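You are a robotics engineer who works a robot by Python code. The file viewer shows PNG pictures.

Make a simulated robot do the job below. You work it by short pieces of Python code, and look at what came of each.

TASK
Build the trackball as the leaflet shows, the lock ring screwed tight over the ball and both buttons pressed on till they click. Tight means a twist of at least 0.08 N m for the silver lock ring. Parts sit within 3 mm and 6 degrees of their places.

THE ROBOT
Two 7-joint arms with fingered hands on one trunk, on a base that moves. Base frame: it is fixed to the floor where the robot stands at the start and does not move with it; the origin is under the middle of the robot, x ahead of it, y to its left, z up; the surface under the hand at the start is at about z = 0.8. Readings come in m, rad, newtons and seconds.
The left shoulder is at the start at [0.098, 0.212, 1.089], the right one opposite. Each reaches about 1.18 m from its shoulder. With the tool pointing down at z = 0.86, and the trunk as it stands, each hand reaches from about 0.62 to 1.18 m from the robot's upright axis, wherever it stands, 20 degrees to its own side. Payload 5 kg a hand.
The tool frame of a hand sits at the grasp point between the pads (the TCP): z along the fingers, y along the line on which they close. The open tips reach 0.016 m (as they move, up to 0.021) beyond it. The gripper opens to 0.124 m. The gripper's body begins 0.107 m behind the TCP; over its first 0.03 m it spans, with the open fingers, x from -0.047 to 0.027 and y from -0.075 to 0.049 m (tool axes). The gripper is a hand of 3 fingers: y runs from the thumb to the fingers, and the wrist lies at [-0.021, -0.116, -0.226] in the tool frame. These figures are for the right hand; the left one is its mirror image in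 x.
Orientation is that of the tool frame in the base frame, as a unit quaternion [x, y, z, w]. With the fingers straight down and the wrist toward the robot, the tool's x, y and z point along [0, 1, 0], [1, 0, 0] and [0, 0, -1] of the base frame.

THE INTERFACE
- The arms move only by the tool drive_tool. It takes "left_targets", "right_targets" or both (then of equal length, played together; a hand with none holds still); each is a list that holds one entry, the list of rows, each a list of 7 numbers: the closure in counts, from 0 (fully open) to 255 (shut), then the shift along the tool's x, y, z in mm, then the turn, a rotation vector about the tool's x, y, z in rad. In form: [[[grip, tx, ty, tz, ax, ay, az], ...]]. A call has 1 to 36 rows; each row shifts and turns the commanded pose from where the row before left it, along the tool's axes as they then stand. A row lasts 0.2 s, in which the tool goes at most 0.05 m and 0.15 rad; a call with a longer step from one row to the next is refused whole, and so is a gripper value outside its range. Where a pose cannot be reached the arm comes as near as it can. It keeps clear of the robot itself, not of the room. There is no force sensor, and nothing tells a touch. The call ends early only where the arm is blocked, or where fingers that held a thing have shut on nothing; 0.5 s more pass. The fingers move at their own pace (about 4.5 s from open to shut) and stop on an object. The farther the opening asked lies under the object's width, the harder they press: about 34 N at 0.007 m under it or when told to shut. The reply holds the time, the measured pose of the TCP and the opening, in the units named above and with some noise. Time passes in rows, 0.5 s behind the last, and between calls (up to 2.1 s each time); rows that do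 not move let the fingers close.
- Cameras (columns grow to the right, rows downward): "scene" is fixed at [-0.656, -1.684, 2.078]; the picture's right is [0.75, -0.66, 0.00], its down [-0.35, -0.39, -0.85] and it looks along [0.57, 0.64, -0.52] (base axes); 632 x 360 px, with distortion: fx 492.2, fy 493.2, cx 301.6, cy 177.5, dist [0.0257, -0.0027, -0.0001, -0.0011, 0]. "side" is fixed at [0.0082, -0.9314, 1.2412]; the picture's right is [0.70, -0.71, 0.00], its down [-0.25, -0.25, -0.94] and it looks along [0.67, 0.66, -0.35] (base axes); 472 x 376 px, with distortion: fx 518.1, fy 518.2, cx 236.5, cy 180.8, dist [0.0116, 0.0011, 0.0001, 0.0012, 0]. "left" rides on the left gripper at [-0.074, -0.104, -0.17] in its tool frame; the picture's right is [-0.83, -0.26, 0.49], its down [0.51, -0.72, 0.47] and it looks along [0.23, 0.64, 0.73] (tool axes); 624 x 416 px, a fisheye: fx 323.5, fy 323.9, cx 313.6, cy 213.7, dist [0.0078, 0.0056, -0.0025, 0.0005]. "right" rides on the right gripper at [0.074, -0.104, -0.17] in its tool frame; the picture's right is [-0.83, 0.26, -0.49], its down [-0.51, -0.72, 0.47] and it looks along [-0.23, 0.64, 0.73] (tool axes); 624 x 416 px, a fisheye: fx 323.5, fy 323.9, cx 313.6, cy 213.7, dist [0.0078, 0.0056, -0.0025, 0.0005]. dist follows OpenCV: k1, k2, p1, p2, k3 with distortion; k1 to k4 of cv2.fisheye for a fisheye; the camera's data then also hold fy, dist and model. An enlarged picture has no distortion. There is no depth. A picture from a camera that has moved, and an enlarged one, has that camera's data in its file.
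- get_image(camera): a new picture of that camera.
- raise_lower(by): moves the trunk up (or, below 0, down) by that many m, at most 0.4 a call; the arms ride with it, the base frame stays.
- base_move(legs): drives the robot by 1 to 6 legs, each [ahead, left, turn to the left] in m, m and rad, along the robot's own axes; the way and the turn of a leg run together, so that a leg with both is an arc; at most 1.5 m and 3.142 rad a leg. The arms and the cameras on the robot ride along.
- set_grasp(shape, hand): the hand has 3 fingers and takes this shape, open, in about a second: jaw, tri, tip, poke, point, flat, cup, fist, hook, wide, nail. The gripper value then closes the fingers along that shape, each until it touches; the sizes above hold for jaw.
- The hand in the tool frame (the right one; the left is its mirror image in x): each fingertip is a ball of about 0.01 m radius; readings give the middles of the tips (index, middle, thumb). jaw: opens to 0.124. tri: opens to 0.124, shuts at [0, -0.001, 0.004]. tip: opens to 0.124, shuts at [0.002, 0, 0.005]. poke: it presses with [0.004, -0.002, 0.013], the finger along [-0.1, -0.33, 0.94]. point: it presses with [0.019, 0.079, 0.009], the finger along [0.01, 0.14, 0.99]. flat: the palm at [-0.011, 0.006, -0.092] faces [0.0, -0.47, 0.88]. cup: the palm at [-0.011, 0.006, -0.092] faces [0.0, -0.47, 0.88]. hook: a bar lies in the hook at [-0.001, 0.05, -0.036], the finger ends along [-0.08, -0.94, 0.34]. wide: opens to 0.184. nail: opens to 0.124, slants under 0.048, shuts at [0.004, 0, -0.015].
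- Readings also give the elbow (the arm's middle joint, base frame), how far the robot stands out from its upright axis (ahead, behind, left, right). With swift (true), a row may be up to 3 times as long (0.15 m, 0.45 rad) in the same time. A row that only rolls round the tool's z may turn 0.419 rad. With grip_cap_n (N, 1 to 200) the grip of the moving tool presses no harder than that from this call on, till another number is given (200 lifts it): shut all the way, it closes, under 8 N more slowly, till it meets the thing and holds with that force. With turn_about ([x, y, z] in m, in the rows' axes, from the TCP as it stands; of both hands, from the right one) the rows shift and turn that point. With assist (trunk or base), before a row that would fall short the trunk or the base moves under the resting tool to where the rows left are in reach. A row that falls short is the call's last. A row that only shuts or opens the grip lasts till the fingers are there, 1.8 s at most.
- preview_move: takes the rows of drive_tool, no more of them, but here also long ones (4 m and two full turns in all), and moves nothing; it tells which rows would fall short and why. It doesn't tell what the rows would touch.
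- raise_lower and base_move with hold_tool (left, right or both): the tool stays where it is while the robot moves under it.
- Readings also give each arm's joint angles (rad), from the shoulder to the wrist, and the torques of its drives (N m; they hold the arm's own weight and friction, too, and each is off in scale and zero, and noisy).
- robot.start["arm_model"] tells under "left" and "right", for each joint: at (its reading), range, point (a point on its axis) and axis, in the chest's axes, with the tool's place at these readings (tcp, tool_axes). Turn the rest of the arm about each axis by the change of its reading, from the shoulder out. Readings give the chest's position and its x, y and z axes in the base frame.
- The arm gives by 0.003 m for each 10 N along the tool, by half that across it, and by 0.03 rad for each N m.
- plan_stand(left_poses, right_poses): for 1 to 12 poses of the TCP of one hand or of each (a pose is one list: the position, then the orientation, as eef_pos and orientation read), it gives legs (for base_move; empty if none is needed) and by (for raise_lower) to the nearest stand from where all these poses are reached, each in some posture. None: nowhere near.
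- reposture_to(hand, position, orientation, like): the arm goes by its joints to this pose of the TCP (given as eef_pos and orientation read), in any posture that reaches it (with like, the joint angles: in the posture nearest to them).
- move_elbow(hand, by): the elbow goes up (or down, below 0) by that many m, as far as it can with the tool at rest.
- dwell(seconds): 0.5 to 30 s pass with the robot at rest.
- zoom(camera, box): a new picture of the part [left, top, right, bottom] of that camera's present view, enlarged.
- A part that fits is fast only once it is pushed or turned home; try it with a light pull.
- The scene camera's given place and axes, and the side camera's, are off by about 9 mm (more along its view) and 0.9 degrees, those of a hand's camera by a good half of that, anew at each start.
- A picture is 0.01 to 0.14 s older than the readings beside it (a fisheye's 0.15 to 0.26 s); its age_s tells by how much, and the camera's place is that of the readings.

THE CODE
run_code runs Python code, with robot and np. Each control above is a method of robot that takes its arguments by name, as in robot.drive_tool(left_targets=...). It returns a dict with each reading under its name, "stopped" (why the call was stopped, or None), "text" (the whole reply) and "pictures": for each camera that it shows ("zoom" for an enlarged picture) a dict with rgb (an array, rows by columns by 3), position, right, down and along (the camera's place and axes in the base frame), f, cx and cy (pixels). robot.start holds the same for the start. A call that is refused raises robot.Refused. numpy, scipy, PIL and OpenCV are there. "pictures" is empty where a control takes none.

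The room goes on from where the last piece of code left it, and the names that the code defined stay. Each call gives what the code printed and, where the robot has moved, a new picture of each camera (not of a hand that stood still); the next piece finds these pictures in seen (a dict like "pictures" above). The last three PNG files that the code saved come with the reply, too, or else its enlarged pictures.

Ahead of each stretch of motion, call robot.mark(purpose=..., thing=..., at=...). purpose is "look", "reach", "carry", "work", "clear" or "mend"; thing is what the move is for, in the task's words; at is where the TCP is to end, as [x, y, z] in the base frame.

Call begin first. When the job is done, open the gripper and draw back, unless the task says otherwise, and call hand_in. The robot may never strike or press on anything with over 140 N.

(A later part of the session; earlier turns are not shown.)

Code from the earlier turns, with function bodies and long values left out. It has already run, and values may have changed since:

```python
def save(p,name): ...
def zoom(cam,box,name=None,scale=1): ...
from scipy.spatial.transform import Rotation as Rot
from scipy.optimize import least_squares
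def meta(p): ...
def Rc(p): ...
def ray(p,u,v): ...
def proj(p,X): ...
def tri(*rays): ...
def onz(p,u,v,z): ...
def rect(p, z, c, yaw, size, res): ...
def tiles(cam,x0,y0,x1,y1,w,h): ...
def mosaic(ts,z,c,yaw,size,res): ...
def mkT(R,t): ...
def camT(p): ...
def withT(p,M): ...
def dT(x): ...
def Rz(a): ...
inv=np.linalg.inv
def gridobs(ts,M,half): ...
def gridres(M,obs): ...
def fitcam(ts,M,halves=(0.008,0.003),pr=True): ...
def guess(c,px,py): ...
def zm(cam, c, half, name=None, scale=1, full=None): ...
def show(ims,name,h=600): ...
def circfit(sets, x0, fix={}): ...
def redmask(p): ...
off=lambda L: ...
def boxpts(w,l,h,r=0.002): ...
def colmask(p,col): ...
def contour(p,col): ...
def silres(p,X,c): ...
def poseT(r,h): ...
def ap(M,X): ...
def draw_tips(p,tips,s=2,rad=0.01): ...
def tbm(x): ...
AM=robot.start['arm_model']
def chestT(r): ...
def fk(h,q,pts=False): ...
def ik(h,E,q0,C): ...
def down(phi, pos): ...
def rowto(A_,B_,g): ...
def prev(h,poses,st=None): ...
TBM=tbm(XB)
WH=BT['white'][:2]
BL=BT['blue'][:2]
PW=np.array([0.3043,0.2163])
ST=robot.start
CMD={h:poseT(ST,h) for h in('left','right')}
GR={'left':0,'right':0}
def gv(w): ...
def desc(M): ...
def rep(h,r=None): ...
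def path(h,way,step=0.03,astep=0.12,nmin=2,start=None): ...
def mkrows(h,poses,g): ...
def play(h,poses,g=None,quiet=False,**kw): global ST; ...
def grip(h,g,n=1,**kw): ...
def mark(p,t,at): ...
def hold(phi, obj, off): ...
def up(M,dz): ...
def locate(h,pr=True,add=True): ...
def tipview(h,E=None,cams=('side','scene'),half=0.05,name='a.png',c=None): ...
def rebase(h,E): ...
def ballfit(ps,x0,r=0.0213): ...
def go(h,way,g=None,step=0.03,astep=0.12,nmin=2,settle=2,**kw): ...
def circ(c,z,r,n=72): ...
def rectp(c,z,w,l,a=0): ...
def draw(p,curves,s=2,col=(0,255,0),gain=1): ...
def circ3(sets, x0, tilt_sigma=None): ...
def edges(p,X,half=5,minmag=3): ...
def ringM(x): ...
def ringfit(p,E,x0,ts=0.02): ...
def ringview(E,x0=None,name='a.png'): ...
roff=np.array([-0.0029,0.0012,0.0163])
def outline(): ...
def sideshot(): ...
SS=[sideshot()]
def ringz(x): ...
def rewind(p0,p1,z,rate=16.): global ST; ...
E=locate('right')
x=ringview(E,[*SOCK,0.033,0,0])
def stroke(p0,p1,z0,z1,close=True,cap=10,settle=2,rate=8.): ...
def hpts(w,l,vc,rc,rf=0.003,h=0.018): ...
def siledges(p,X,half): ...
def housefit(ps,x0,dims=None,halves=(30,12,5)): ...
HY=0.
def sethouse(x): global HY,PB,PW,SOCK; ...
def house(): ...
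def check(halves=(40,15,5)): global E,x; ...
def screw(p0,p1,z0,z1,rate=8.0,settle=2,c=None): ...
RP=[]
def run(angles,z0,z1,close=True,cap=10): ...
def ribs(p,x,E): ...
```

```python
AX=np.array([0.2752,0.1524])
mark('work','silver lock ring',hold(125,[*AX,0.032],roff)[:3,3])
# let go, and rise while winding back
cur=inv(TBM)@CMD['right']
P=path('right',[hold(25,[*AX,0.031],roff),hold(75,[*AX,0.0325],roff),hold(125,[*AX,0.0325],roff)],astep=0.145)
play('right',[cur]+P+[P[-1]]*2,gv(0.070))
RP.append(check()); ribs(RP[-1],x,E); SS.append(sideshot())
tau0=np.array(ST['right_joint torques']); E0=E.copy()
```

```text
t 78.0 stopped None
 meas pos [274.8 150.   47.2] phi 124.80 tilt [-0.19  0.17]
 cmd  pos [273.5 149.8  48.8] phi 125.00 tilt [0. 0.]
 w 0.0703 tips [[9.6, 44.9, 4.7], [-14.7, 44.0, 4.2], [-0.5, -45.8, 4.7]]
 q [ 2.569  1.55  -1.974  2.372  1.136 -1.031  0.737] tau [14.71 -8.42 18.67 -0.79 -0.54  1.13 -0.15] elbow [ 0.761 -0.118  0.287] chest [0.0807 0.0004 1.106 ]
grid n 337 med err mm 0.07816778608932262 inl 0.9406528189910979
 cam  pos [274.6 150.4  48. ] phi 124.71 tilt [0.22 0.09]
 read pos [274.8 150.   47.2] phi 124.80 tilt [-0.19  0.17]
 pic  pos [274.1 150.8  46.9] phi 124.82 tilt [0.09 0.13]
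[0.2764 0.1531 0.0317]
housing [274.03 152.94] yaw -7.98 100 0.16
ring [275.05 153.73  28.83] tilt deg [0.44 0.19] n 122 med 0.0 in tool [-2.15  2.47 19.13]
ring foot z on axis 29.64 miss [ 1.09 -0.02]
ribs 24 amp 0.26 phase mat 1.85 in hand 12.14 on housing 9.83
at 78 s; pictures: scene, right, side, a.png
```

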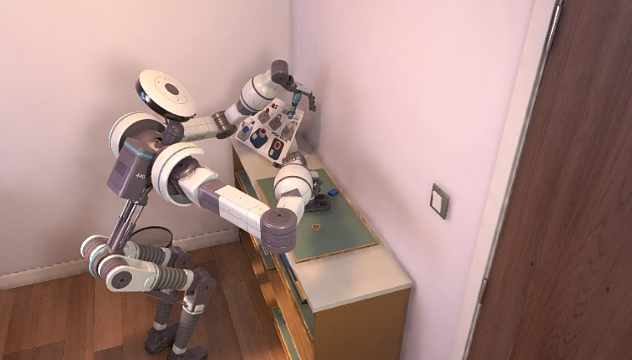

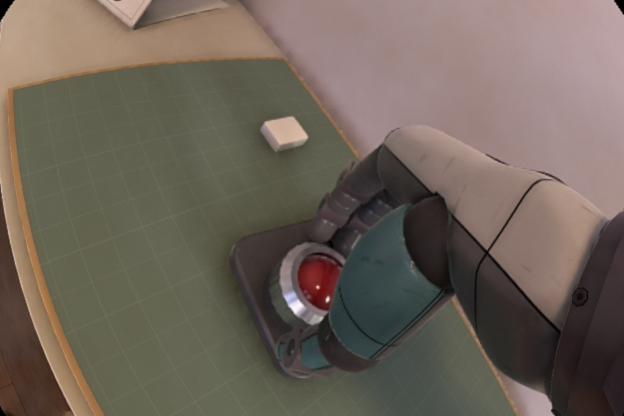

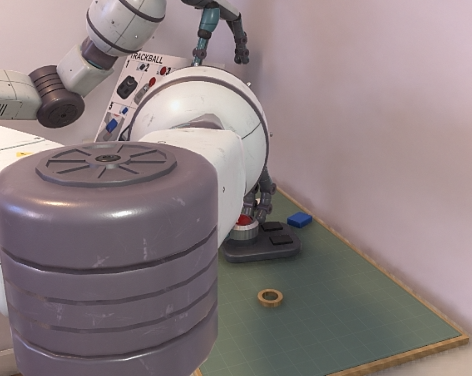

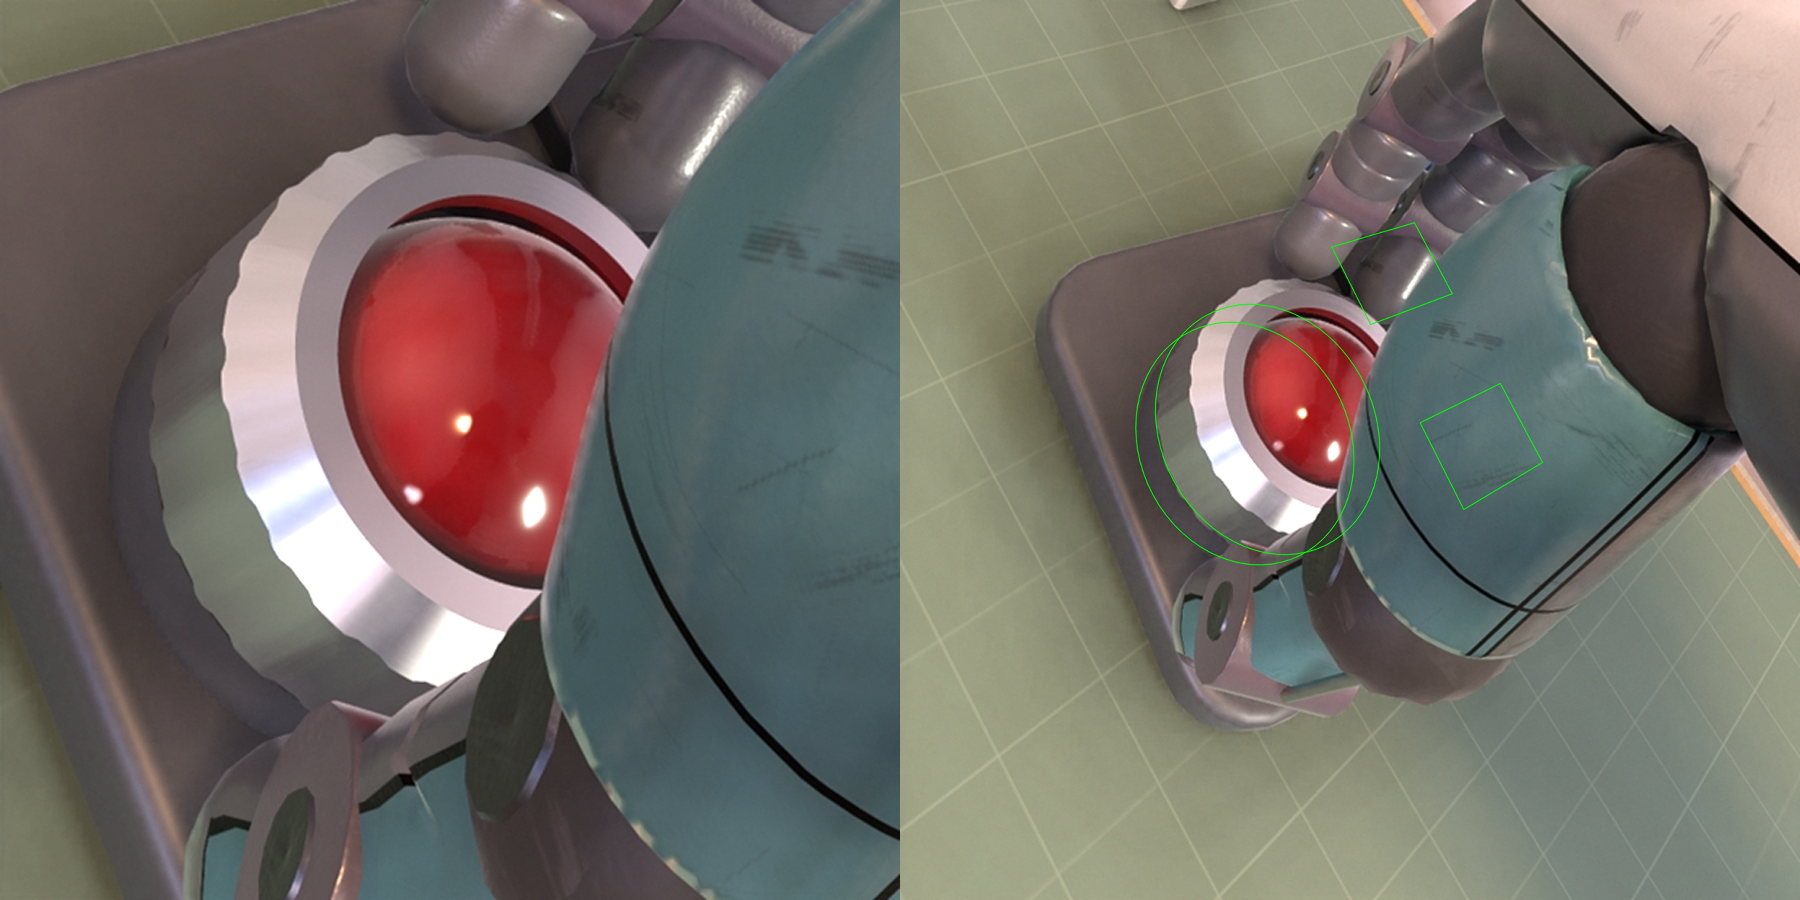

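```python
cur=inv(TBM)@CMD['right']
P=[cur,hold(125,[*AX,0.0305],roff),hold(125,[*AX,0.0285],roff),hold(121.5,[*AX,0.028],roff),hold(118,[*AX,0.028],roff)]
mark('work','silver lock ring',P[-1][:3,3])
play('right',P+[P[-1]]*2,gv(0.042),grip_cap_n=20)
RP.append(check()); ribs(RP[-1],x,E); SS.append(sideshot())
def wrench(h,dtau):
    Ek,Pk,Ak=fk(h,np.array(ST[h+'_joint angles']),True); M=inv(TBM)@chestT(ST); Pk=ap(M,Pk); Ak=Ak@M[:3,:3].T; t=(M@Ek)[:3,3]
    J=np.hstack([np.cross(Ak,t-Pk),Ak]); return J
J=wrench('right',None); print('tau per N up',J[:,2],'per Nm z',J[:,5]); print('dtau',np.array(ST['right_joint torques'])-tau0)
show([draw(p,house()[3:],gain=1.3) for p in (SS[-2],SS[-1])],'c.png',752)
```

```text
t 80.4 stopped None
 meas pos [273.7 150.8  46.6] phi 118.71 tilt [-0.25  0.33]
 cmd  pos [273.2 150.   44.3] phi 118.00 tilt [0. 0.]
 w 0.0511 tips [[10.2, 33.9, 5.0], [-15.1, 35.5, 5.3], [-3.4, -38.1, 2.9]]
 q [ 2.552  1.534 -1.967  2.391  1.063 -1.077  0.883] tau [11.07 -6.68 15.15 -2.79 -0.95 -0.61 -0.2 ] elbow [ 0.757 -0.112  0.288] chest [ 0.08  -0.     1.106]
grid n 332 med err mm 0.08261452982480377 inl 0.9427710843373494
 cam  pos [273.2 150.7  47. ] phi 118.86 tilt [-0.24  0.29]
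 read pos [273.7 150.8  46.6] phi 118.71 tilt [-0.25  0.33]
 pic  pos [273.6 150.6  45.8] phi 118.81 tilt [-0.11  0.31]
[0.2751 0.1532 0.0307]
housing [274.01 152.94] yaw -8.01 111 0.162
ring [275.18 153.59  29.  ] tilt deg [0.39 0.14] n 122 med 0.01 in tool [-3.17  1.48 17.98]
ring foot z on axis 29.82 miss [ 1.16 -0.13]
ribs 24 amp 0.31 phase mat 2.01 in hand 3.15 on housing 10.02
tau per N up [ 0.4835 -0.0465  0.4786  0.0067 -0.0642  0.0878  0.013 ] per Nm z [ 0.0007 -0.9368  0.0136  0.9991 -0.0365  0.4691 -0.7942]
dtau [-3.64  1.74 -3.52 -2.   -0.41 -1.74 -0.05]
at 80 s; pictures: scene, right, side, a.png, c.png
```

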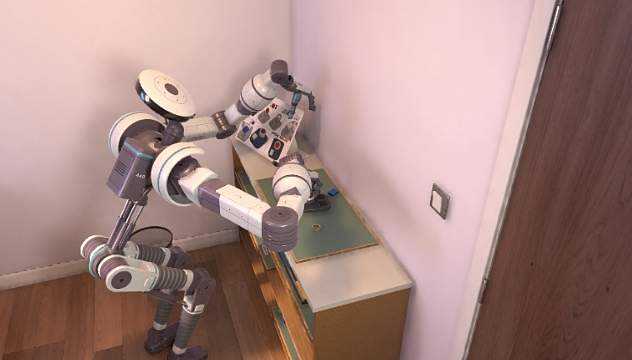

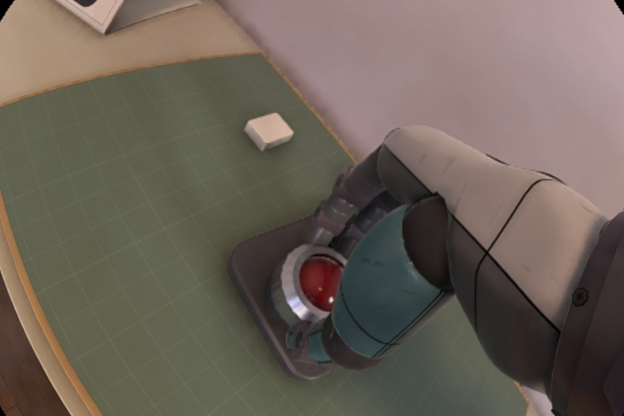

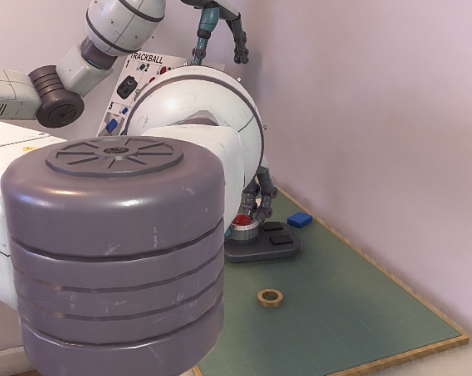

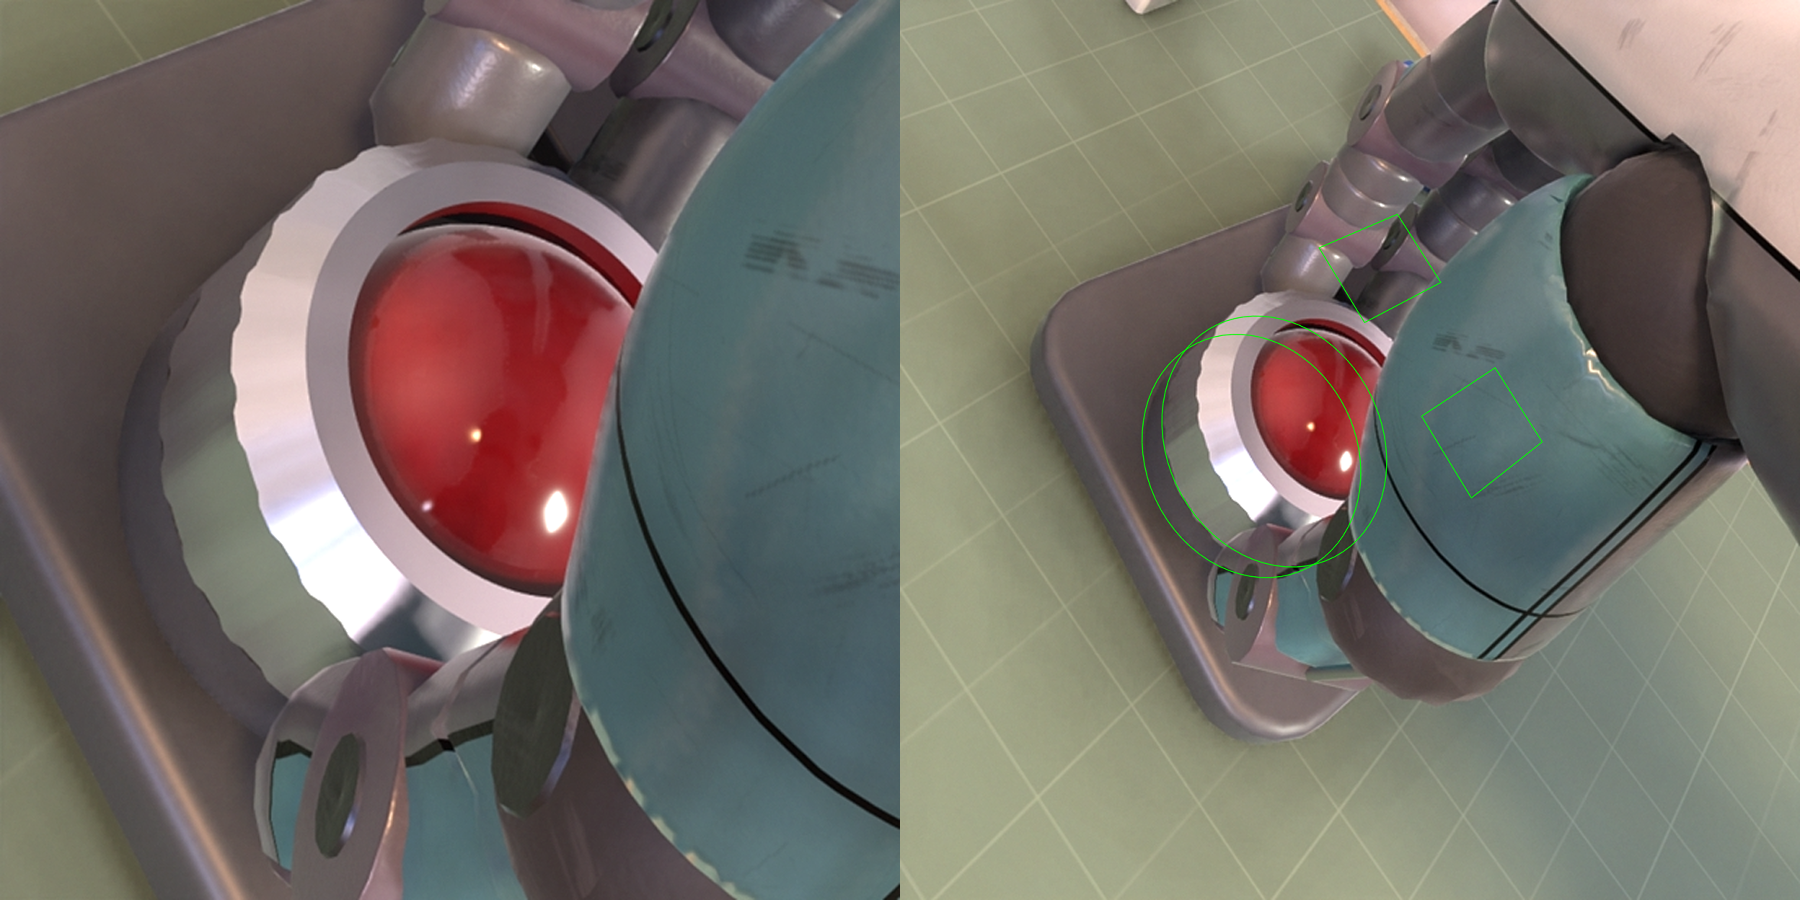

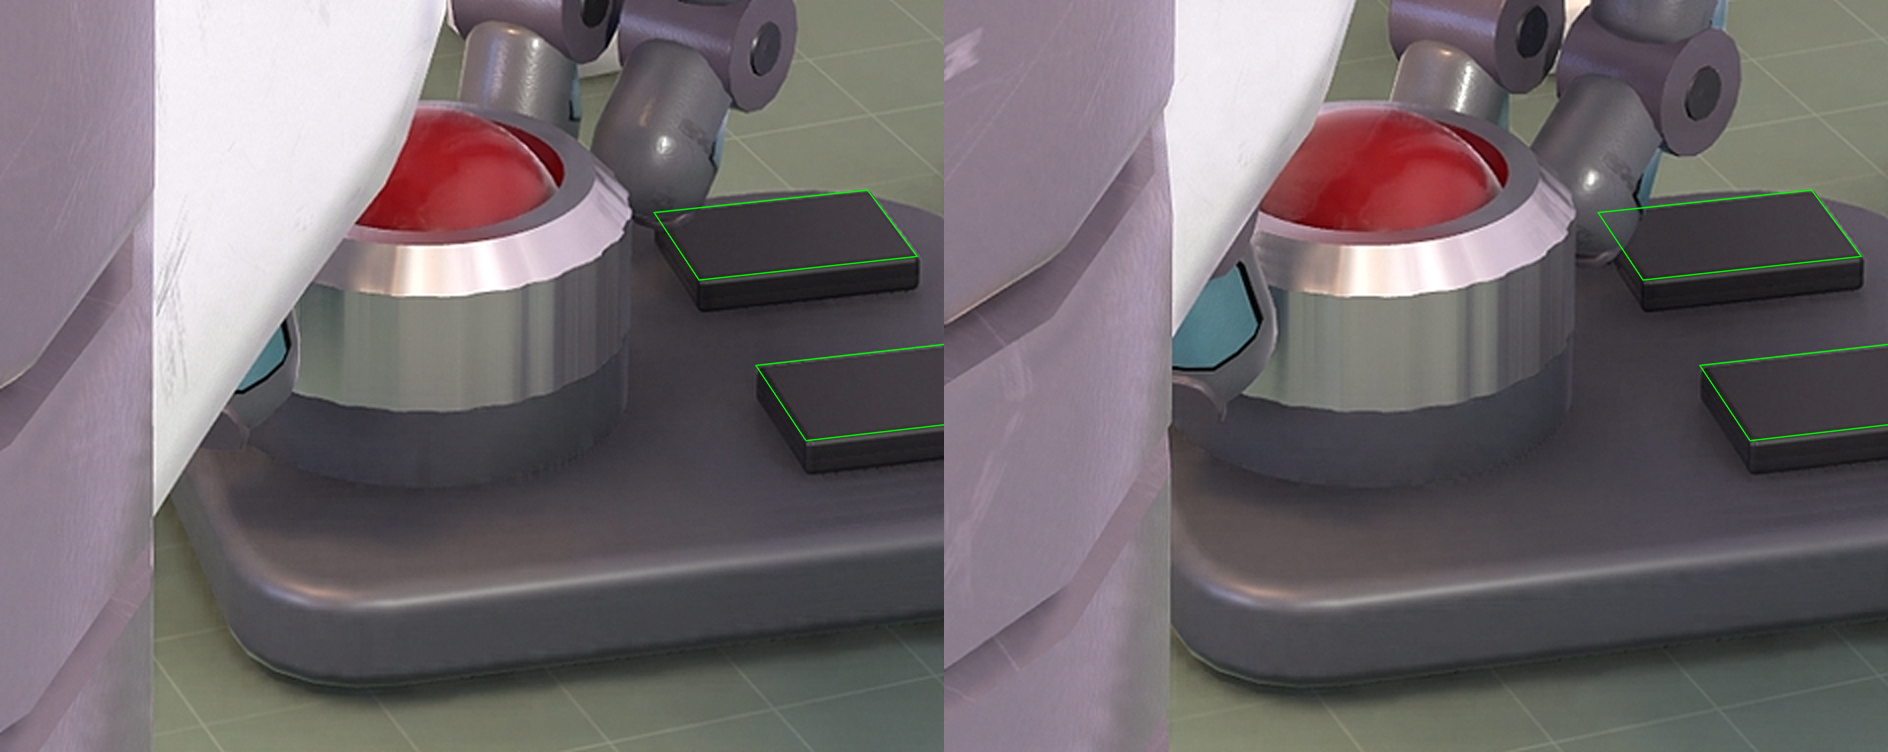

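```python
tau1=np.array(ST['right_joint torques'])
P=[hold(116,[*AX,0.028],roff),hold(114,[*AX,0.028],roff)]
play('right',P+[P[-1]]*2,gv(0.042),grip_cap_n=20)
RP.append(check()); ribs(RP[-1],x,E); SS.append(sideshot())
print('dtau',np.array(ST['right_joint torques'])-tau1)
```

```text
t 81.3 stopped None
 meas pos [273.3 149.2  46.2] phi 114.82 tilt [-0.05  0.51]
 cmd  pos [273.  150.1  44.3] phi 114.00 tilt [0. 0.]
 w 0.0504 tips [[10.0, 33.1, 3.1], [-15.1, 35.5, 5.3], [-0.1, -36.9, 4.0]]
 q [ 2.543  1.52  -1.962  2.403  1.019 -1.121  0.981] tau [10.75 -6.79 14.3  -1.35 -0.56 -1.03 -0.12] elbow [ 0.756 -0.109  0.29 ] chest [ 0.0803 -0.0001  1.1059]
grid n 316 med err mm 0.08687296527074007 inl 0.9430379746835443
 cam  pos [272.4 150.9  46.1] phi 115.03 tilt [-0.01  0.28]
 read pos [273.3 149.2  46.2] phi 114.82 tilt [-0.05  0.51]
 pic  pos [273.2 151.4  45.9] phi 114.98 tilt [0.06 0.44]
[0.2745 0.1533 0.0298]
housing [274.18 153.04] yaw -8.18 117 0.163
ring [275.33 153.64  29.06] tilt deg [0.35 0.19] n 119 med 0.01 in tool [-3.82  1.13 17.08]
ring foot z on axis 29.95 miss [ 1.1  -0.22]
ribs 24 amp 0.24 phase mat 1.43 in hand 6.4 on housing 9.61
dtau [-0.32 -0.11 -0.85  1.44  0.39 -0.42  0.08]
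at 81 s; pictures: scene, right, side, a.png
```

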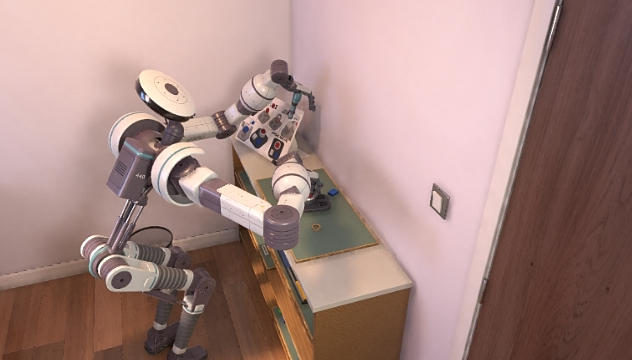

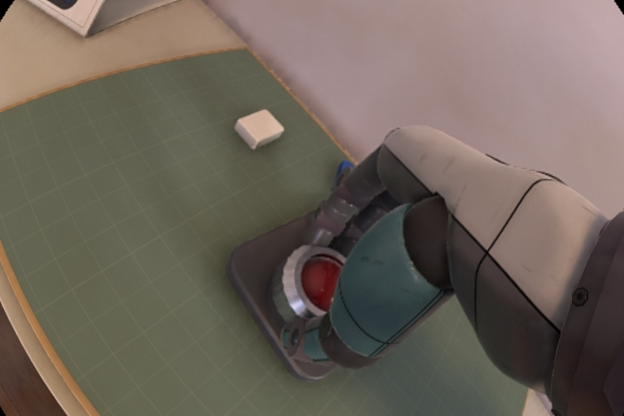

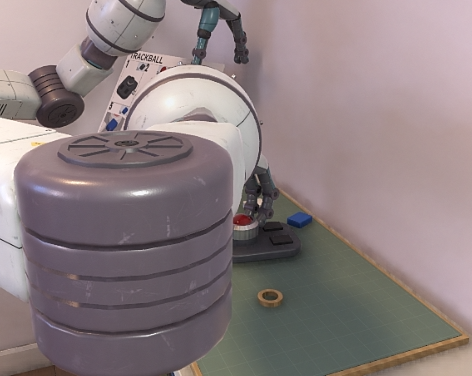

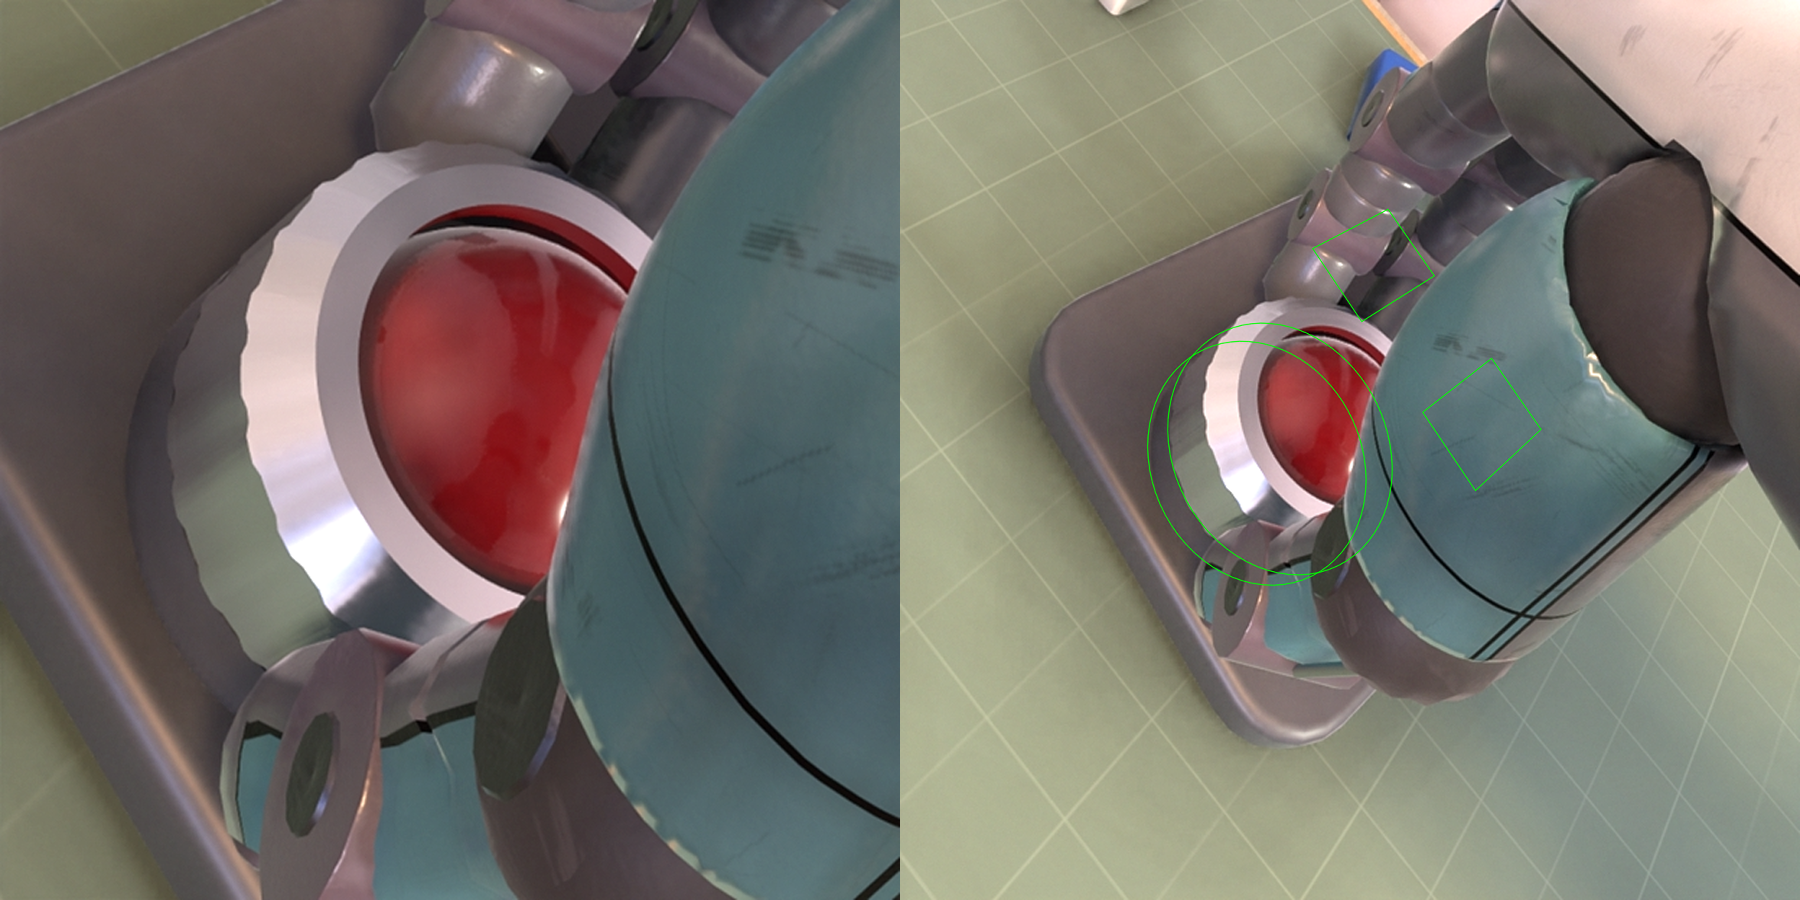

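```python
def manifold(h,E,C,q0):
    lo,hi=np.array(AM[h]['range']).T; Ec=inv(C)@TBM@E; out=[]
    for sgn in(1,-1):
        q=q0.copy()
        for t in q0[2]+sgn*np.arange(0 if sgn>0 else 0.2,1.7,0.2):
            def f(q):
                F=fk(h,q); return np.r_[(F[:3,3]-Ec[:3,3])*100,Rot.from_matrix(F[:3,:3]@Ec[:3,:3].T).as_rotvec()*30,(q[2]-t)*3]
            s=least_squares(f,np.clip(q,lo+1e-3,hi-1e-3),bounds=(lo,hi)); q=s.x
            if s.cost>0.01: break
            out.append((q.round(2),ap(inv(TBM)@C,fk(h,q,True)[1])[3].round(3)))
    return sorted(out,key=lambda o:o[0][2])
C=chestT(ST); q=np.array(ST['left_joint angles']); print(q,desc(inv(TBM)@poseT(ST,'left')))
for nm,Eq in [('white',down(2.5,[*WH,0.016])),('pw',down(-8,[*PW,0.035])),('blue',down(26,[*BL,0.016]))]:
    q,e=ik('left',TBM@Eq,q,C); print(nm)
    for o in manifold('left',Eq,C,q): print('  ',*o)
r=robot.preview_move(left_targets=[[rowto(CMD['left'],TBM@down(2.5,[*WH,0.06]),0)]]); print(r.keys(),r['text'])
```

```text
[ 1.92   0.161 -0.686  1.613  0.56  -2.004  0.77 ] pos [-114.8  258.1  266.9] phi 112.87 tilt [0.04 0.11]
white
   [ 2.47  0.05 -2.09  1.3   2.65 -0.83 -1.2 ] [-0.228 -0.081  0.394]
   [ 2.34  0.11 -1.89  1.3   2.37 -0.92 -1.05] [-0.253 -0.082  0.342]
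   [ 2.21  0.14 -1.69  1.3   2.13 -1.03 -0.94] [-0.265 -0.083  0.287]
   [ 2.08  0.14 -1.49  1.3   1.93 -1.16 -0.87] [-0.265 -0.086  0.232]
   [ 1.95  0.12 -1.29  1.3   1.74 -1.29 -0.83] [-0.253 -0.09   0.177]
   [ 1.83  0.07 -1.09  1.3   1.55 -1.44 -0.82] [-0.228 -0.095  0.126]
   [ 1.71 -0.01 -0.89  1.3   1.37 -1.59 -0.84] [-0.19 -0.1   0.08]
   [ 1.61 -0.11 -0.69  1.3   1.17 -1.74 -0.88] [-0.139 -0.106  0.043]
   [ 1.52 -0.24 -0.49  1.3   0.94 -1.88 -0.97] [-0.079 -0.112  0.019]
   [ 1.46 -0.38 -0.29  1.3   0.68 -2.   -1.09] [-0.012 -0.118  0.012]
pw
   [ 2.46 -0.21 -2.    1.19  2.64 -0.88 -1.16] [-0.103 -0.048  0.389]
   [ 2.32 -0.16 -1.8   1.19  2.33 -0.97 -1.01] [-0.127 -0.042  0.333]
   [ 2.18 -0.15 -1.6   1.19  2.06 -1.1  -0.9 ] [-0.136 -0.04   0.274]
   [ 2.04 -0.16 -1.4   1.19  1.82 -1.24 -0.84] [-0.13  -0.044  0.215]
   [ 1.9  -0.19 -1.2   1.19  1.6  -1.39 -0.82] [-0.109 -0.052  0.159]
   [ 1.76 -0.26 -1.    1.19  1.38 -1.55 -0.83] [-0.074 -0.065  0.11 ]
   [ 1.64 -0.35 -0.8   1.19  1.15 -1.71 -0.88] [-0.026 -0.082  0.071]
blue
   [ 2.59 -0.19 -2.29  1.22  2.86 -0.52 -0.87] [-0.112 -0.064  0.44 ]
   [ 2.5  -0.12 -2.13  1.22  2.51 -0.58 -0.65] [-0.146 -0.059  0.404]
   [ 2.37 -0.06 -1.93  1.22  2.16 -0.69 -0.47] [-0.176 -0.055  0.353]
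   [ 2.24 -0.03 -1.73  1.22  1.9  -0.82 -0.38] [-0.193 -0.055  0.298]
   [ 2.11 -0.02 -1.53  1.22  1.68 -0.96 -0.34] [-0.195 -0.057  0.241]
   [ 1.97 -0.04 -1.33  1.22  1.48 -1.11 -0.34] [-0.184 -0.062  0.185]
   [ 1.84 -0.08 -1.13  1.22  1.29 -1.25 -0.37] [-0.16  -0.07   0.133]
   [ 1.72 -0.15 -0.93  1.22  1.1  -1.4  -0.43] [-0.122 -0.08   0.087]
   [ 1.61 -0.25 -0.73  1.22  0.89 -1.53 -0.51] [-0.073 -0.092  0.052]
   [ 1.52 -0.38 -0.53  1.22  0.67 -1.64 -0.63] [-0.013 -0.105  0.031]
dict_keys(['stopped', 'text', 'every row is in reach', 'left fingertips at the last pose, as now bent (base frame)', 'pictures']) every row is in reach
left fingertips at the last pose, as now bent (base frame): [[0.691, -0.308, 0.868], [0.714, -0.317, 0.867], [0.749, -0.177, 0.87]]
at 81 s; pictures: scene, side
```

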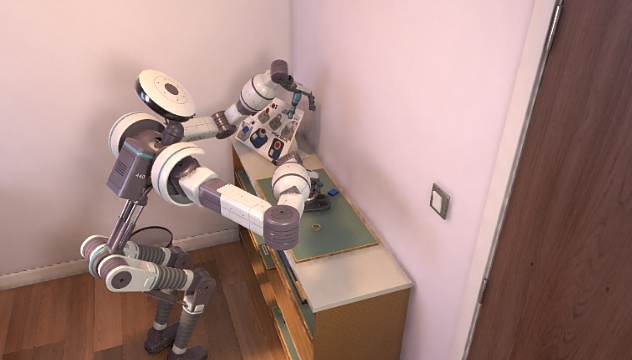

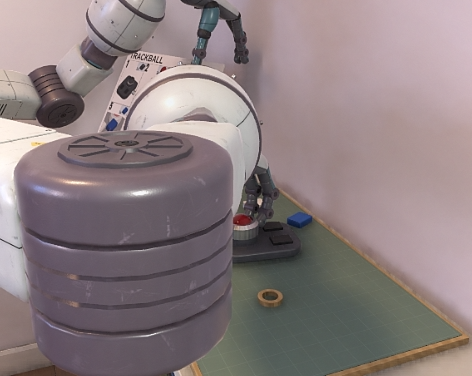

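```python
park=down(118,[0.53,0.20,0.24])
mark('clear','silver lock ring',park[:3,3])
cur=inv(TBM)@CMD['right']; c1=up(cur,0.002)
P=path('right',[up(cur,0.06),park],step=0.04,start=c1)
play('right',[c1,c1]+P,[GR['right']]+[gv(0.075)]*(len(P)+1))
C=chestT(ST); q0=np.array(ST['left_joint angles'])
def handpts(h):
    s=1 if h=='right' else -1
    return np.array([[s*x,y,z] for x in(-0.037,0.031) for y in(-0.083,0.091) for z in(-0.1,0.015)]+[[s*0.1,-0.13,-0.17]])
Aw=down(2.5,[*WH,0.10])
q1,e=ik('left',TBM@Aw,np.array([2.3,0.1,-1.7,1.3,2.15,-1.1,-0.9]),C); print(q1,e)
for t in np.linspace(0,1,11):
    F,Pk,_=fk('left',q0+(q1-q0)*t,True); M=inv(TBM)@C; Hh=ap(M@F,handpts('left')); Pk=ap(M,Pk)
    print(round(t,1),desc(M@F),'vmax',Hh[:,1].max().round(3),'umin',Hh[:,0].min().round(3),'zmin',Hh[:,2].min().round(3),'wrist',Pk[5].round(2),'elbow',Pk[3].round(2))
```

```text
Traceback (most recent call last):
  File "code42", line 5, in <module>
    play('right',[c1,c1]+P,[GR['right']]+[gv(0.075)]*(len(P)+1))
    ~~~~^^^^^^^^^^^^^^^^^^^^^^^^^^^^^^^^^^^^^^^^^^^^^^^^^^^^^^^^
  File "code15", line 35, in play
    ST=robot.drive_tool(**{h+'_targets':[rows]},**kw); CMD[h]=cur; GR[h]=gl; LOG.append((h,cur,{k:v for k,v in ST.items() if k!='pictures'}))
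Refused: row 11 steps farther than a row can; nothing moved
at 81 s; pictures: scene, side
```

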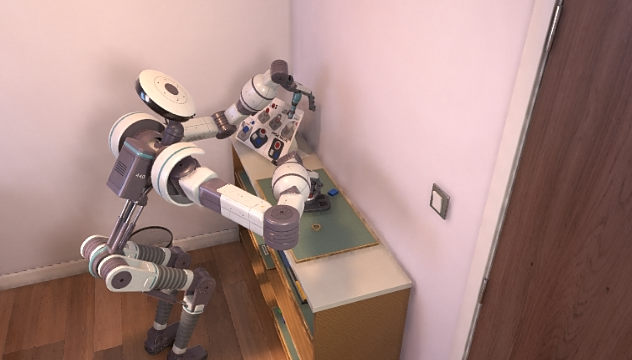

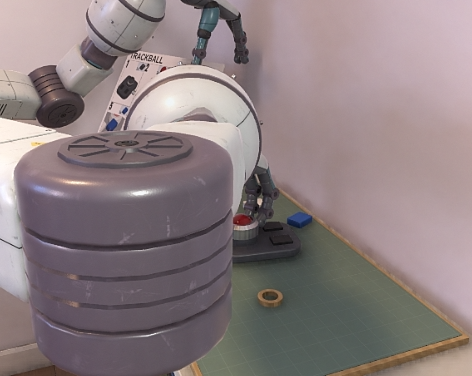

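```python
P=path('right',[up(cur,0.06),park],step=0.034)
play('right',[cur]+P,gv(0.075))
C=chestT(ST); q0=np.array(ST['left_joint angles'])
def handpts(h):
    s=1 if h=='right' else -1
    return np.array([[s*x,y,z] for x in(-0.037,0.031) for y in(-0.083,0.091) for z in(-0.1,0.015)]+[[s*0.1,-0.13,-0.17]])
Aw=down(2.5,[*WH,0.10])
q1,e=ik('left',TBM@Aw,np.array([2.3,0.1,-1.7,1.3,2.15,-1.1,-0.9]),C); print(q1,e)
for t in np.linspace(0,1,11):
    F,Pk,_=fk('left',q0+(q1-q0)*t,True); M=inv(TBM)@C; Hh=ap(M@F,handpts('left')); Pk=ap(M,Pk)
    print(round(t,1),desc(M@F),'vmax',Hh[:,1].max().round(3),'umin',Hh[:,0].min().round(3),'zmin',Hh[:,2].min().round(3),'wrist',Pk[5].round(2),'elbow',Pk[3].round(2))
```

```text
t 85.7 stopped None
 meas pos [535.6 200.9 238.9] phi 117.98 tilt [0.08 0.22]
 cmd  pos [530. 200. 240.] phi 118.00 tilt [0. 0.]
 w 0.0747 tips [[8.2, 46.7, 4.3], [-16.1, 46.6, 4.7], [0.0, -48.6, 4.1]]
 q [ 2.616  1.808 -1.484  1.997  1.616 -1.417  0.113] tau [  7.34 -14.03  19.1   -1.9   -0.03   1.24   0.09] elbow [ 0.802 -0.227  0.253] chest [0.0818 0.0002 1.1028]
[ 2.3155  0.142  -1.649   1.3023  2.1912 -1.1011 -0.8986] 1.9072552180644965e-05
0.0 pos [-115.4  258.9  263.7] phi 112.98 tilt [ 0.03 -0.06] vmax 0.355 umin -0.185 zmin 0.249 wrist [-0.09  0.14  0.49] elbow [-0.28 -0.1   0.18]
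0.1 pos [-70.4 261.9 246.5] phi 96.44 tilt [-4.45 -3.46] vmax 0.362 umin -0.118 zmin 0.224 wrist [-0.06  0.16  0.48] elbow [-0.28 -0.1   0.19]
0.2 pos [-30.4 260.4 227.2] phi 80.90 tilt [-8.59 -5.34] vmax 0.365 umin -0.082 zmin 0.198 wrist [-0.04  0.17  0.47] elbow [-0.28 -0.09  0.21]
0.3 pos [  4.7 255.7 206.7] phi 66.24 tilt [-11.8   -5.98] vmax 0.364 umin -0.064 zmin 0.171 wrist [-0.01  0.18  0.45] elbow [-0.28 -0.09  0.22]
0.4 pos [ 34.8 249.2 186.2] phi 52.45 tilt [-13.72  -5.79] vmax 0.353 umin -0.046 zmin 0.147 wrist [0.   0.2  0.43] elbow [-0.28 -0.09  0.24]
0.5 pos [ 60.4 242.  166.4] phi 39.69 tilt [-14.22  -5.18] vmax 0.336 umin -0.028 zmin 0.127 wrist [0.02 0.21 0.41] elbow [-0.27 -0.09  0.26]
0.6 pos [ 81.7 235.6 148.2] phi 28.34 tilt [-13.31  -4.44] vmax 0.318 umin -0.01 zmin 0.11 wrist [0.03 0.22 0.4 ] elbow [-0.27 -0.09  0.27]
0.7 pos [ 99.  231.3 132.2] phi 18.83 tilt [-11.16  -3.69] vmax 0.302 umin 0.007 zmin 0.099 wrist [0.03 0.23 0.38] elbow [-0.27 -0.08  0.29]
0.8 pos [112.4 230.5 118.7] phi 11.38 tilt [-8.01 -2.87] vmax 0.289 umin 0.022 zmin 0.09 wrist [0.03 0.24 0.36] elbow [-0.27 -0.08  0.3 ]
0.9 pos [121.9 234.4 107.9] phi 6.00 tilt [-4.16 -1.75] vmax 0.284 umin 0.016 zmin 0.085 wrist [0.02 0.25 0.34] elbow [-0.27 -0.08  0.32]
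1.0 pos [126.8 244.  100. ] phi 2.50 tilt [ 0. -0.] vmax 0.285 umin 0.001 zmin 0.085 wrist [0.01 0.26 0.33] elbow [-0.27 -0.09  0.33]
at 86 s; pictures: scene, right, side
```

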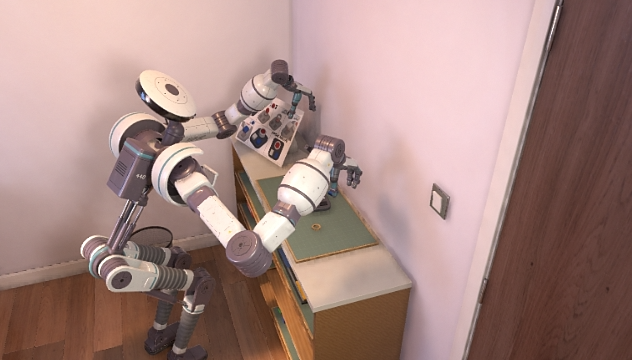

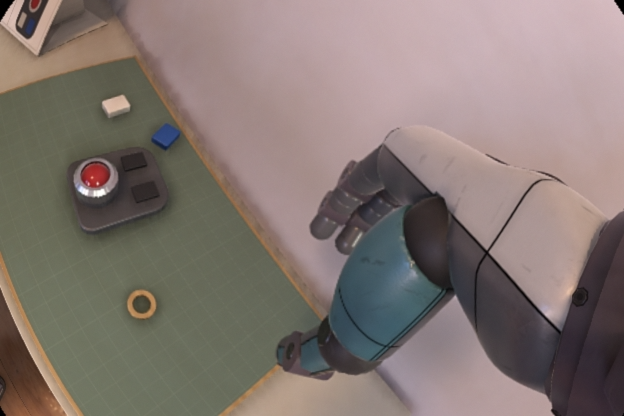

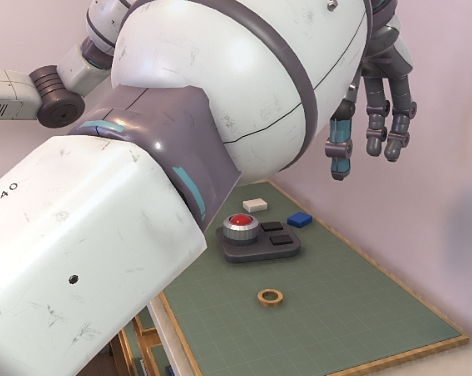

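```python
LA=np.array([-0.4909,-0.0048,-0.009]);LB=np.array([-0.1033,0.1473,-0.01]);LC=np.array([-0.1582,0.2863,0.2473])
a_,b_=np.meshgrid(np.linspace(0,1,40),np.linspace(0,1,30)); LEAF=(LB+a_.reshape(-1,1)*(LA-LB)+b_.reshape(-1,1)*(LC-LB))
def clear(h,q,C):
    F,Pk,_=fk(h,q,True); M=inv(TBM)@C; Pk=ap(M,Pk); Hh=ap(M@F,handpts(h))
    sp=[(Pk[3]+(Pk[5]-Pk[3])*t,r) for t,r in[(0,0.085),(0.2,0.065),(0.4,0.06),(0.62,0.095),(0.85,0.06),(1,0.06)]]
    dl=min(np.linalg.norm(LEAF-c,axis=1).min()-r for c,r in sp); dt=min(np.hypot(max(0,-0.035-c[1]),c[2])-r for c,r in sp); dw=min(0.36-c[1]-r for c,r in sp)
    dh=min(np.linalg.norm(LEAF-c,axis=1).min() for c in Hh)
    return f'leaf {dl:.3f} hand-leaf {dh:.3f} table {dt:.3f} wall {dw:.3f} hand vmax {Hh[:,1].max():.3f} elbow {Pk[3].round(2)} q {q.round(2)}'
V1=down(45,[0.08,0.215,0.2])
P=path('left',[V1],step=0.03,astep=0.13); q=q0.copy(); print(clear('left',q,C))
for Eq in P:
    q,e=ik('left',TBM@Eq,q,C); print(clear('left',q,C))
print('then by joints')
Aw=down(2.5,[*WH,0.07])
q1,e=ik('left',TBM@Aw,np.array([2.3,0.1,-1.7,1.3,2.15,-1.1,-0.9]),C)
for t in np.linspace(0,1,6): print(clear('left',q+(q1-q)*t,C))
```

```text
leaf 0.154 hand-leaf 0.049 table 0.104 wall 0.156 hand vmax 0.355 elbow [-0.28 -0.1   0.18] q [ 1.92  0.16 -0.69  1.61  0.56 -2.    0.77]
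leaf 0.153 hand-leaf 0.046 table 0.102 wall 0.159 hand vmax 0.354 elbow [-0.28 -0.1   0.17] q [ 1.92  0.16 -0.68  1.62  0.58 -1.99  0.74]
leaf 0.150 hand-leaf 0.048 table 0.095 wall 0.164 hand vmax 0.350 elbow [-0.28 -0.1   0.17] q [ 1.9   0.15 -0.68  1.64  0.62 -1.96  0.69]
leaf 0.147 hand-leaf 0.065 table 0.088 wall 0.169 hand vmax 0.343 elbow [-0.28 -0.1   0.16] q [ 1.88  0.15 -0.68  1.67  0.67 -1.93  0.62]
leaf 0.145 hand-leaf 0.090 table 0.080 wall 0.172 hand vmax 0.335 elbow [-0.27 -0.1   0.15] q [ 1.86  0.14 -0.67  1.68  0.72 -1.89  0.54]
leaf 0.142 hand-leaf 0.118 table 0.073 wall 0.173 hand vmax 0.335 elbow [-0.27 -0.1   0.14] q [ 1.85  0.13 -0.67  1.69  0.77 -1.86  0.46]
leaf 0.140 hand-leaf 0.120 table 0.067 wall 0.172 hand vmax 0.332 elbow [-0.26 -0.1   0.14] q [ 1.83  0.11 -0.67  1.7   0.83 -1.83  0.38]
leaf 0.138 hand-leaf 0.123 table 0.061 wall 0.169 hand vmax 0.328 elbow [-0.25 -0.1   0.13] q [ 1.82  0.1  -0.68  1.69  0.88 -1.8   0.3 ]
leaf 0.137 hand-leaf 0.128 table 0.055 wall 0.165 hand vmax 0.323 elbow [-0.24 -0.1   0.12] q [ 1.81  0.08 -0.68  1.69  0.93 -1.78  0.21]
leaf 0.135 hand-leaf 0.134 table 0.050 wall 0.160 hand vmax 0.316 elbow [-0.23 -0.1   0.12] q [ 1.8   0.06 -0.68  1.67  0.99 -1.76  0.12]
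leaf 0.135 hand-leaf 0.141 table 0.046 wall 0.155 hand vmax 0.309 elbow [-0.23 -0.09  0.12] q [ 1.79  0.04 -0.69  1.66  1.03 -1.75  0.05]
leaf 0.134 hand-leaf 0.145 table 0.045 wall 0.152 hand vmax 0.306 elbow [-0.22 -0.09  0.12] q [ 1.79  0.04 -0.69  1.65  1.05 -1.74  0.01]
then by joints
leaf 0.134 hand-leaf 0.145 table 0.045 wall 0.152 hand vmax 0.306 elbow [-0.22 -0.09  0.12] q [ 1.79  0.04 -0.69  1.65  1.05 -1.74  0.01]
leaf 0.137 hand-leaf 0.177 table 0.078 wall 0.130 hand vmax 0.283 elbow [-0.23 -0.08  0.16] q [ 1.89  0.06 -0.89  1.58  1.27 -1.61 -0.17]
leaf 0.130 hand-leaf 0.200 table 0.116 wall 0.109 hand vmax 0.261 elbow [-0.24 -0.08  0.2 ] q [ 1.99  0.08 -1.08  1.51  1.5  -1.47 -0.36]
leaf 0.117 hand-leaf 0.208 table 0.155 wall 0.086 hand vmax 0.251 elbow [-0.25 -0.08  0.24] q [ 2.09  0.1  -1.28  1.45  1.72 -1.34 -0.54]
leaf 0.099 hand-leaf 0.193 table 0.196 wall 0.063 hand vmax 0.259 elbow [-0.26 -0.08  0.28] q [ 2.19  0.12 -1.47  1.38  1.95 -1.21 -0.73]
leaf 0.080 hand-leaf 0.164 table 0.209 wall 0.040 hand vmax 0.285 elbow [-0.27 -0.08  0.32] q [ 2.28  0.14 -1.67  1.31  2.17 -1.07 -0.91]
at 86 s; pictures: none, as the robot has not moved
```

```python
woff=np.array([0.003,0.0,0.017])
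Gw=hold(2.5,[*WH,0],woff)
mark('reach','white button',Gw[:3,3])
CMD['left'][:3,3]=ST['left_eef_pos']
go('left',[V1],gv(0.044),step=0.03,astep=0.13,settle=0)
print(clear('left',np.array(ST['left_joint angles']),chestT(ST)))
if not ST['stopped']:
    Aw=TBM@up(Gw,0.04)
    q1,e=ik('left',Aw,np.array([2.25,0.1,-1.65,1.3,2.1,-1.1,-0.9]),chestT(ST))
    ST=robot.reposture_to(hand='left',position=[float(v) for v in Aw[:3,3]],orientation=[float(v) for v in Rot.from_matrix(Aw[:3,:3]).as_quat()],like=[float(v) for v in q1])
    CMD['left']=Aw; rep('left'); print(clear('left',np.array(ST['left_joint angles']),chestT(ST)))
    ER=locate('right'); E=locate('left')
    ps=tipview('left',cams=('side','right','left'),half=0.06,c=[*WH,0.03],name='b.png')
```

```text
t 88.3 stopped None
 meas pos [ 81.4 216.  199.8] phi 44.89 tilt [ 0.22 -0.13]
 cmd  pos [ 80. 215. 200.] phi 45.00 tilt [0. 0.]
 w 0.0422 tips [[-7.7, 30.8, 4.8], [15.4, 30.8, 5.0], [0.5, -33.8, 4.9]]
 q [ 1.913  0.157 -0.88   1.649  1.216 -1.569  0.087] tau [44.26 -3.6  14.8   1.93 -0.12  1.32  0.38] elbow [-0.275 -0.103  0.168] chest [ 0.0819 -0.0003  1.1025]
leaf 0.145 hand-leaf 0.145 table 0.095 wall 0.150 hand vmax 0.307 elbow [-0.28 -0.1   0.17] q [ 1.91  0.16 -0.88  1.65  1.22 -1.57  0.09]
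t 90.3 stopped None
 meas pos [127.9 241.2  57.4] phi 2.48 tilt [-0.09 -0.14]
 cmd  pos [126.9 241.   57. ] phi 2.50 tilt [0. 0.]
 w 0.0422 tips [[-7.7, 30.8, 4.8], [15.4, 30.8, 5.0], [0.5, -33.8, 4.9]]
 q [ 2.187  0.148 -1.552  1.316  2.035 -1.136 -0.866] tau [46.83 -0.52 17.54 -0.23  0.74  0.89  0.55] elbow [-0.27  -0.085  0.276] chest [ 0.0818 -0.0001  1.1028]
leaf 0.068 hand-leaf 0.163 table 0.184 wall 0.042 hand vmax 0.282 elbow [-0.27 -0.08  0.28] q [ 2.19  0.15 -1.55  1.32  2.04 -1.14 -0.87]
grid n 623 med err mm 0.10365051247007706 inl 0.9759229534510433
 cam  pos [534.3 201.2 239.1] phi 117.98 tilt [0.11 0.04]
 read pos [535.8 200.9 238.6] phi 117.82 tilt [0.08 0.22]
 pic  pos [534.5 201.7 237.2] phi 118.04 tilt [0.08 0.05]
grid n 458 med err mm 0.09720211347662155 inl 0.9563318777292577
 cam  pos [123.7 239.8  57.3] phi 2.35 tilt [ 0.03 -0.2 ]
 read pos [127.9 241.2  57.4] phi 2.48 tilt [-0.09 -0.14]
 pic  pos [126.7 240.9  57.3] phi 2.28 tilt [-0.07 -0.18]
tips [[159.0, 234.9, 52.6], [158.0, 257.9, 52.3], [94.1, 240.3, 52.6]]
at 90 s; pictures: scene, left, side
```

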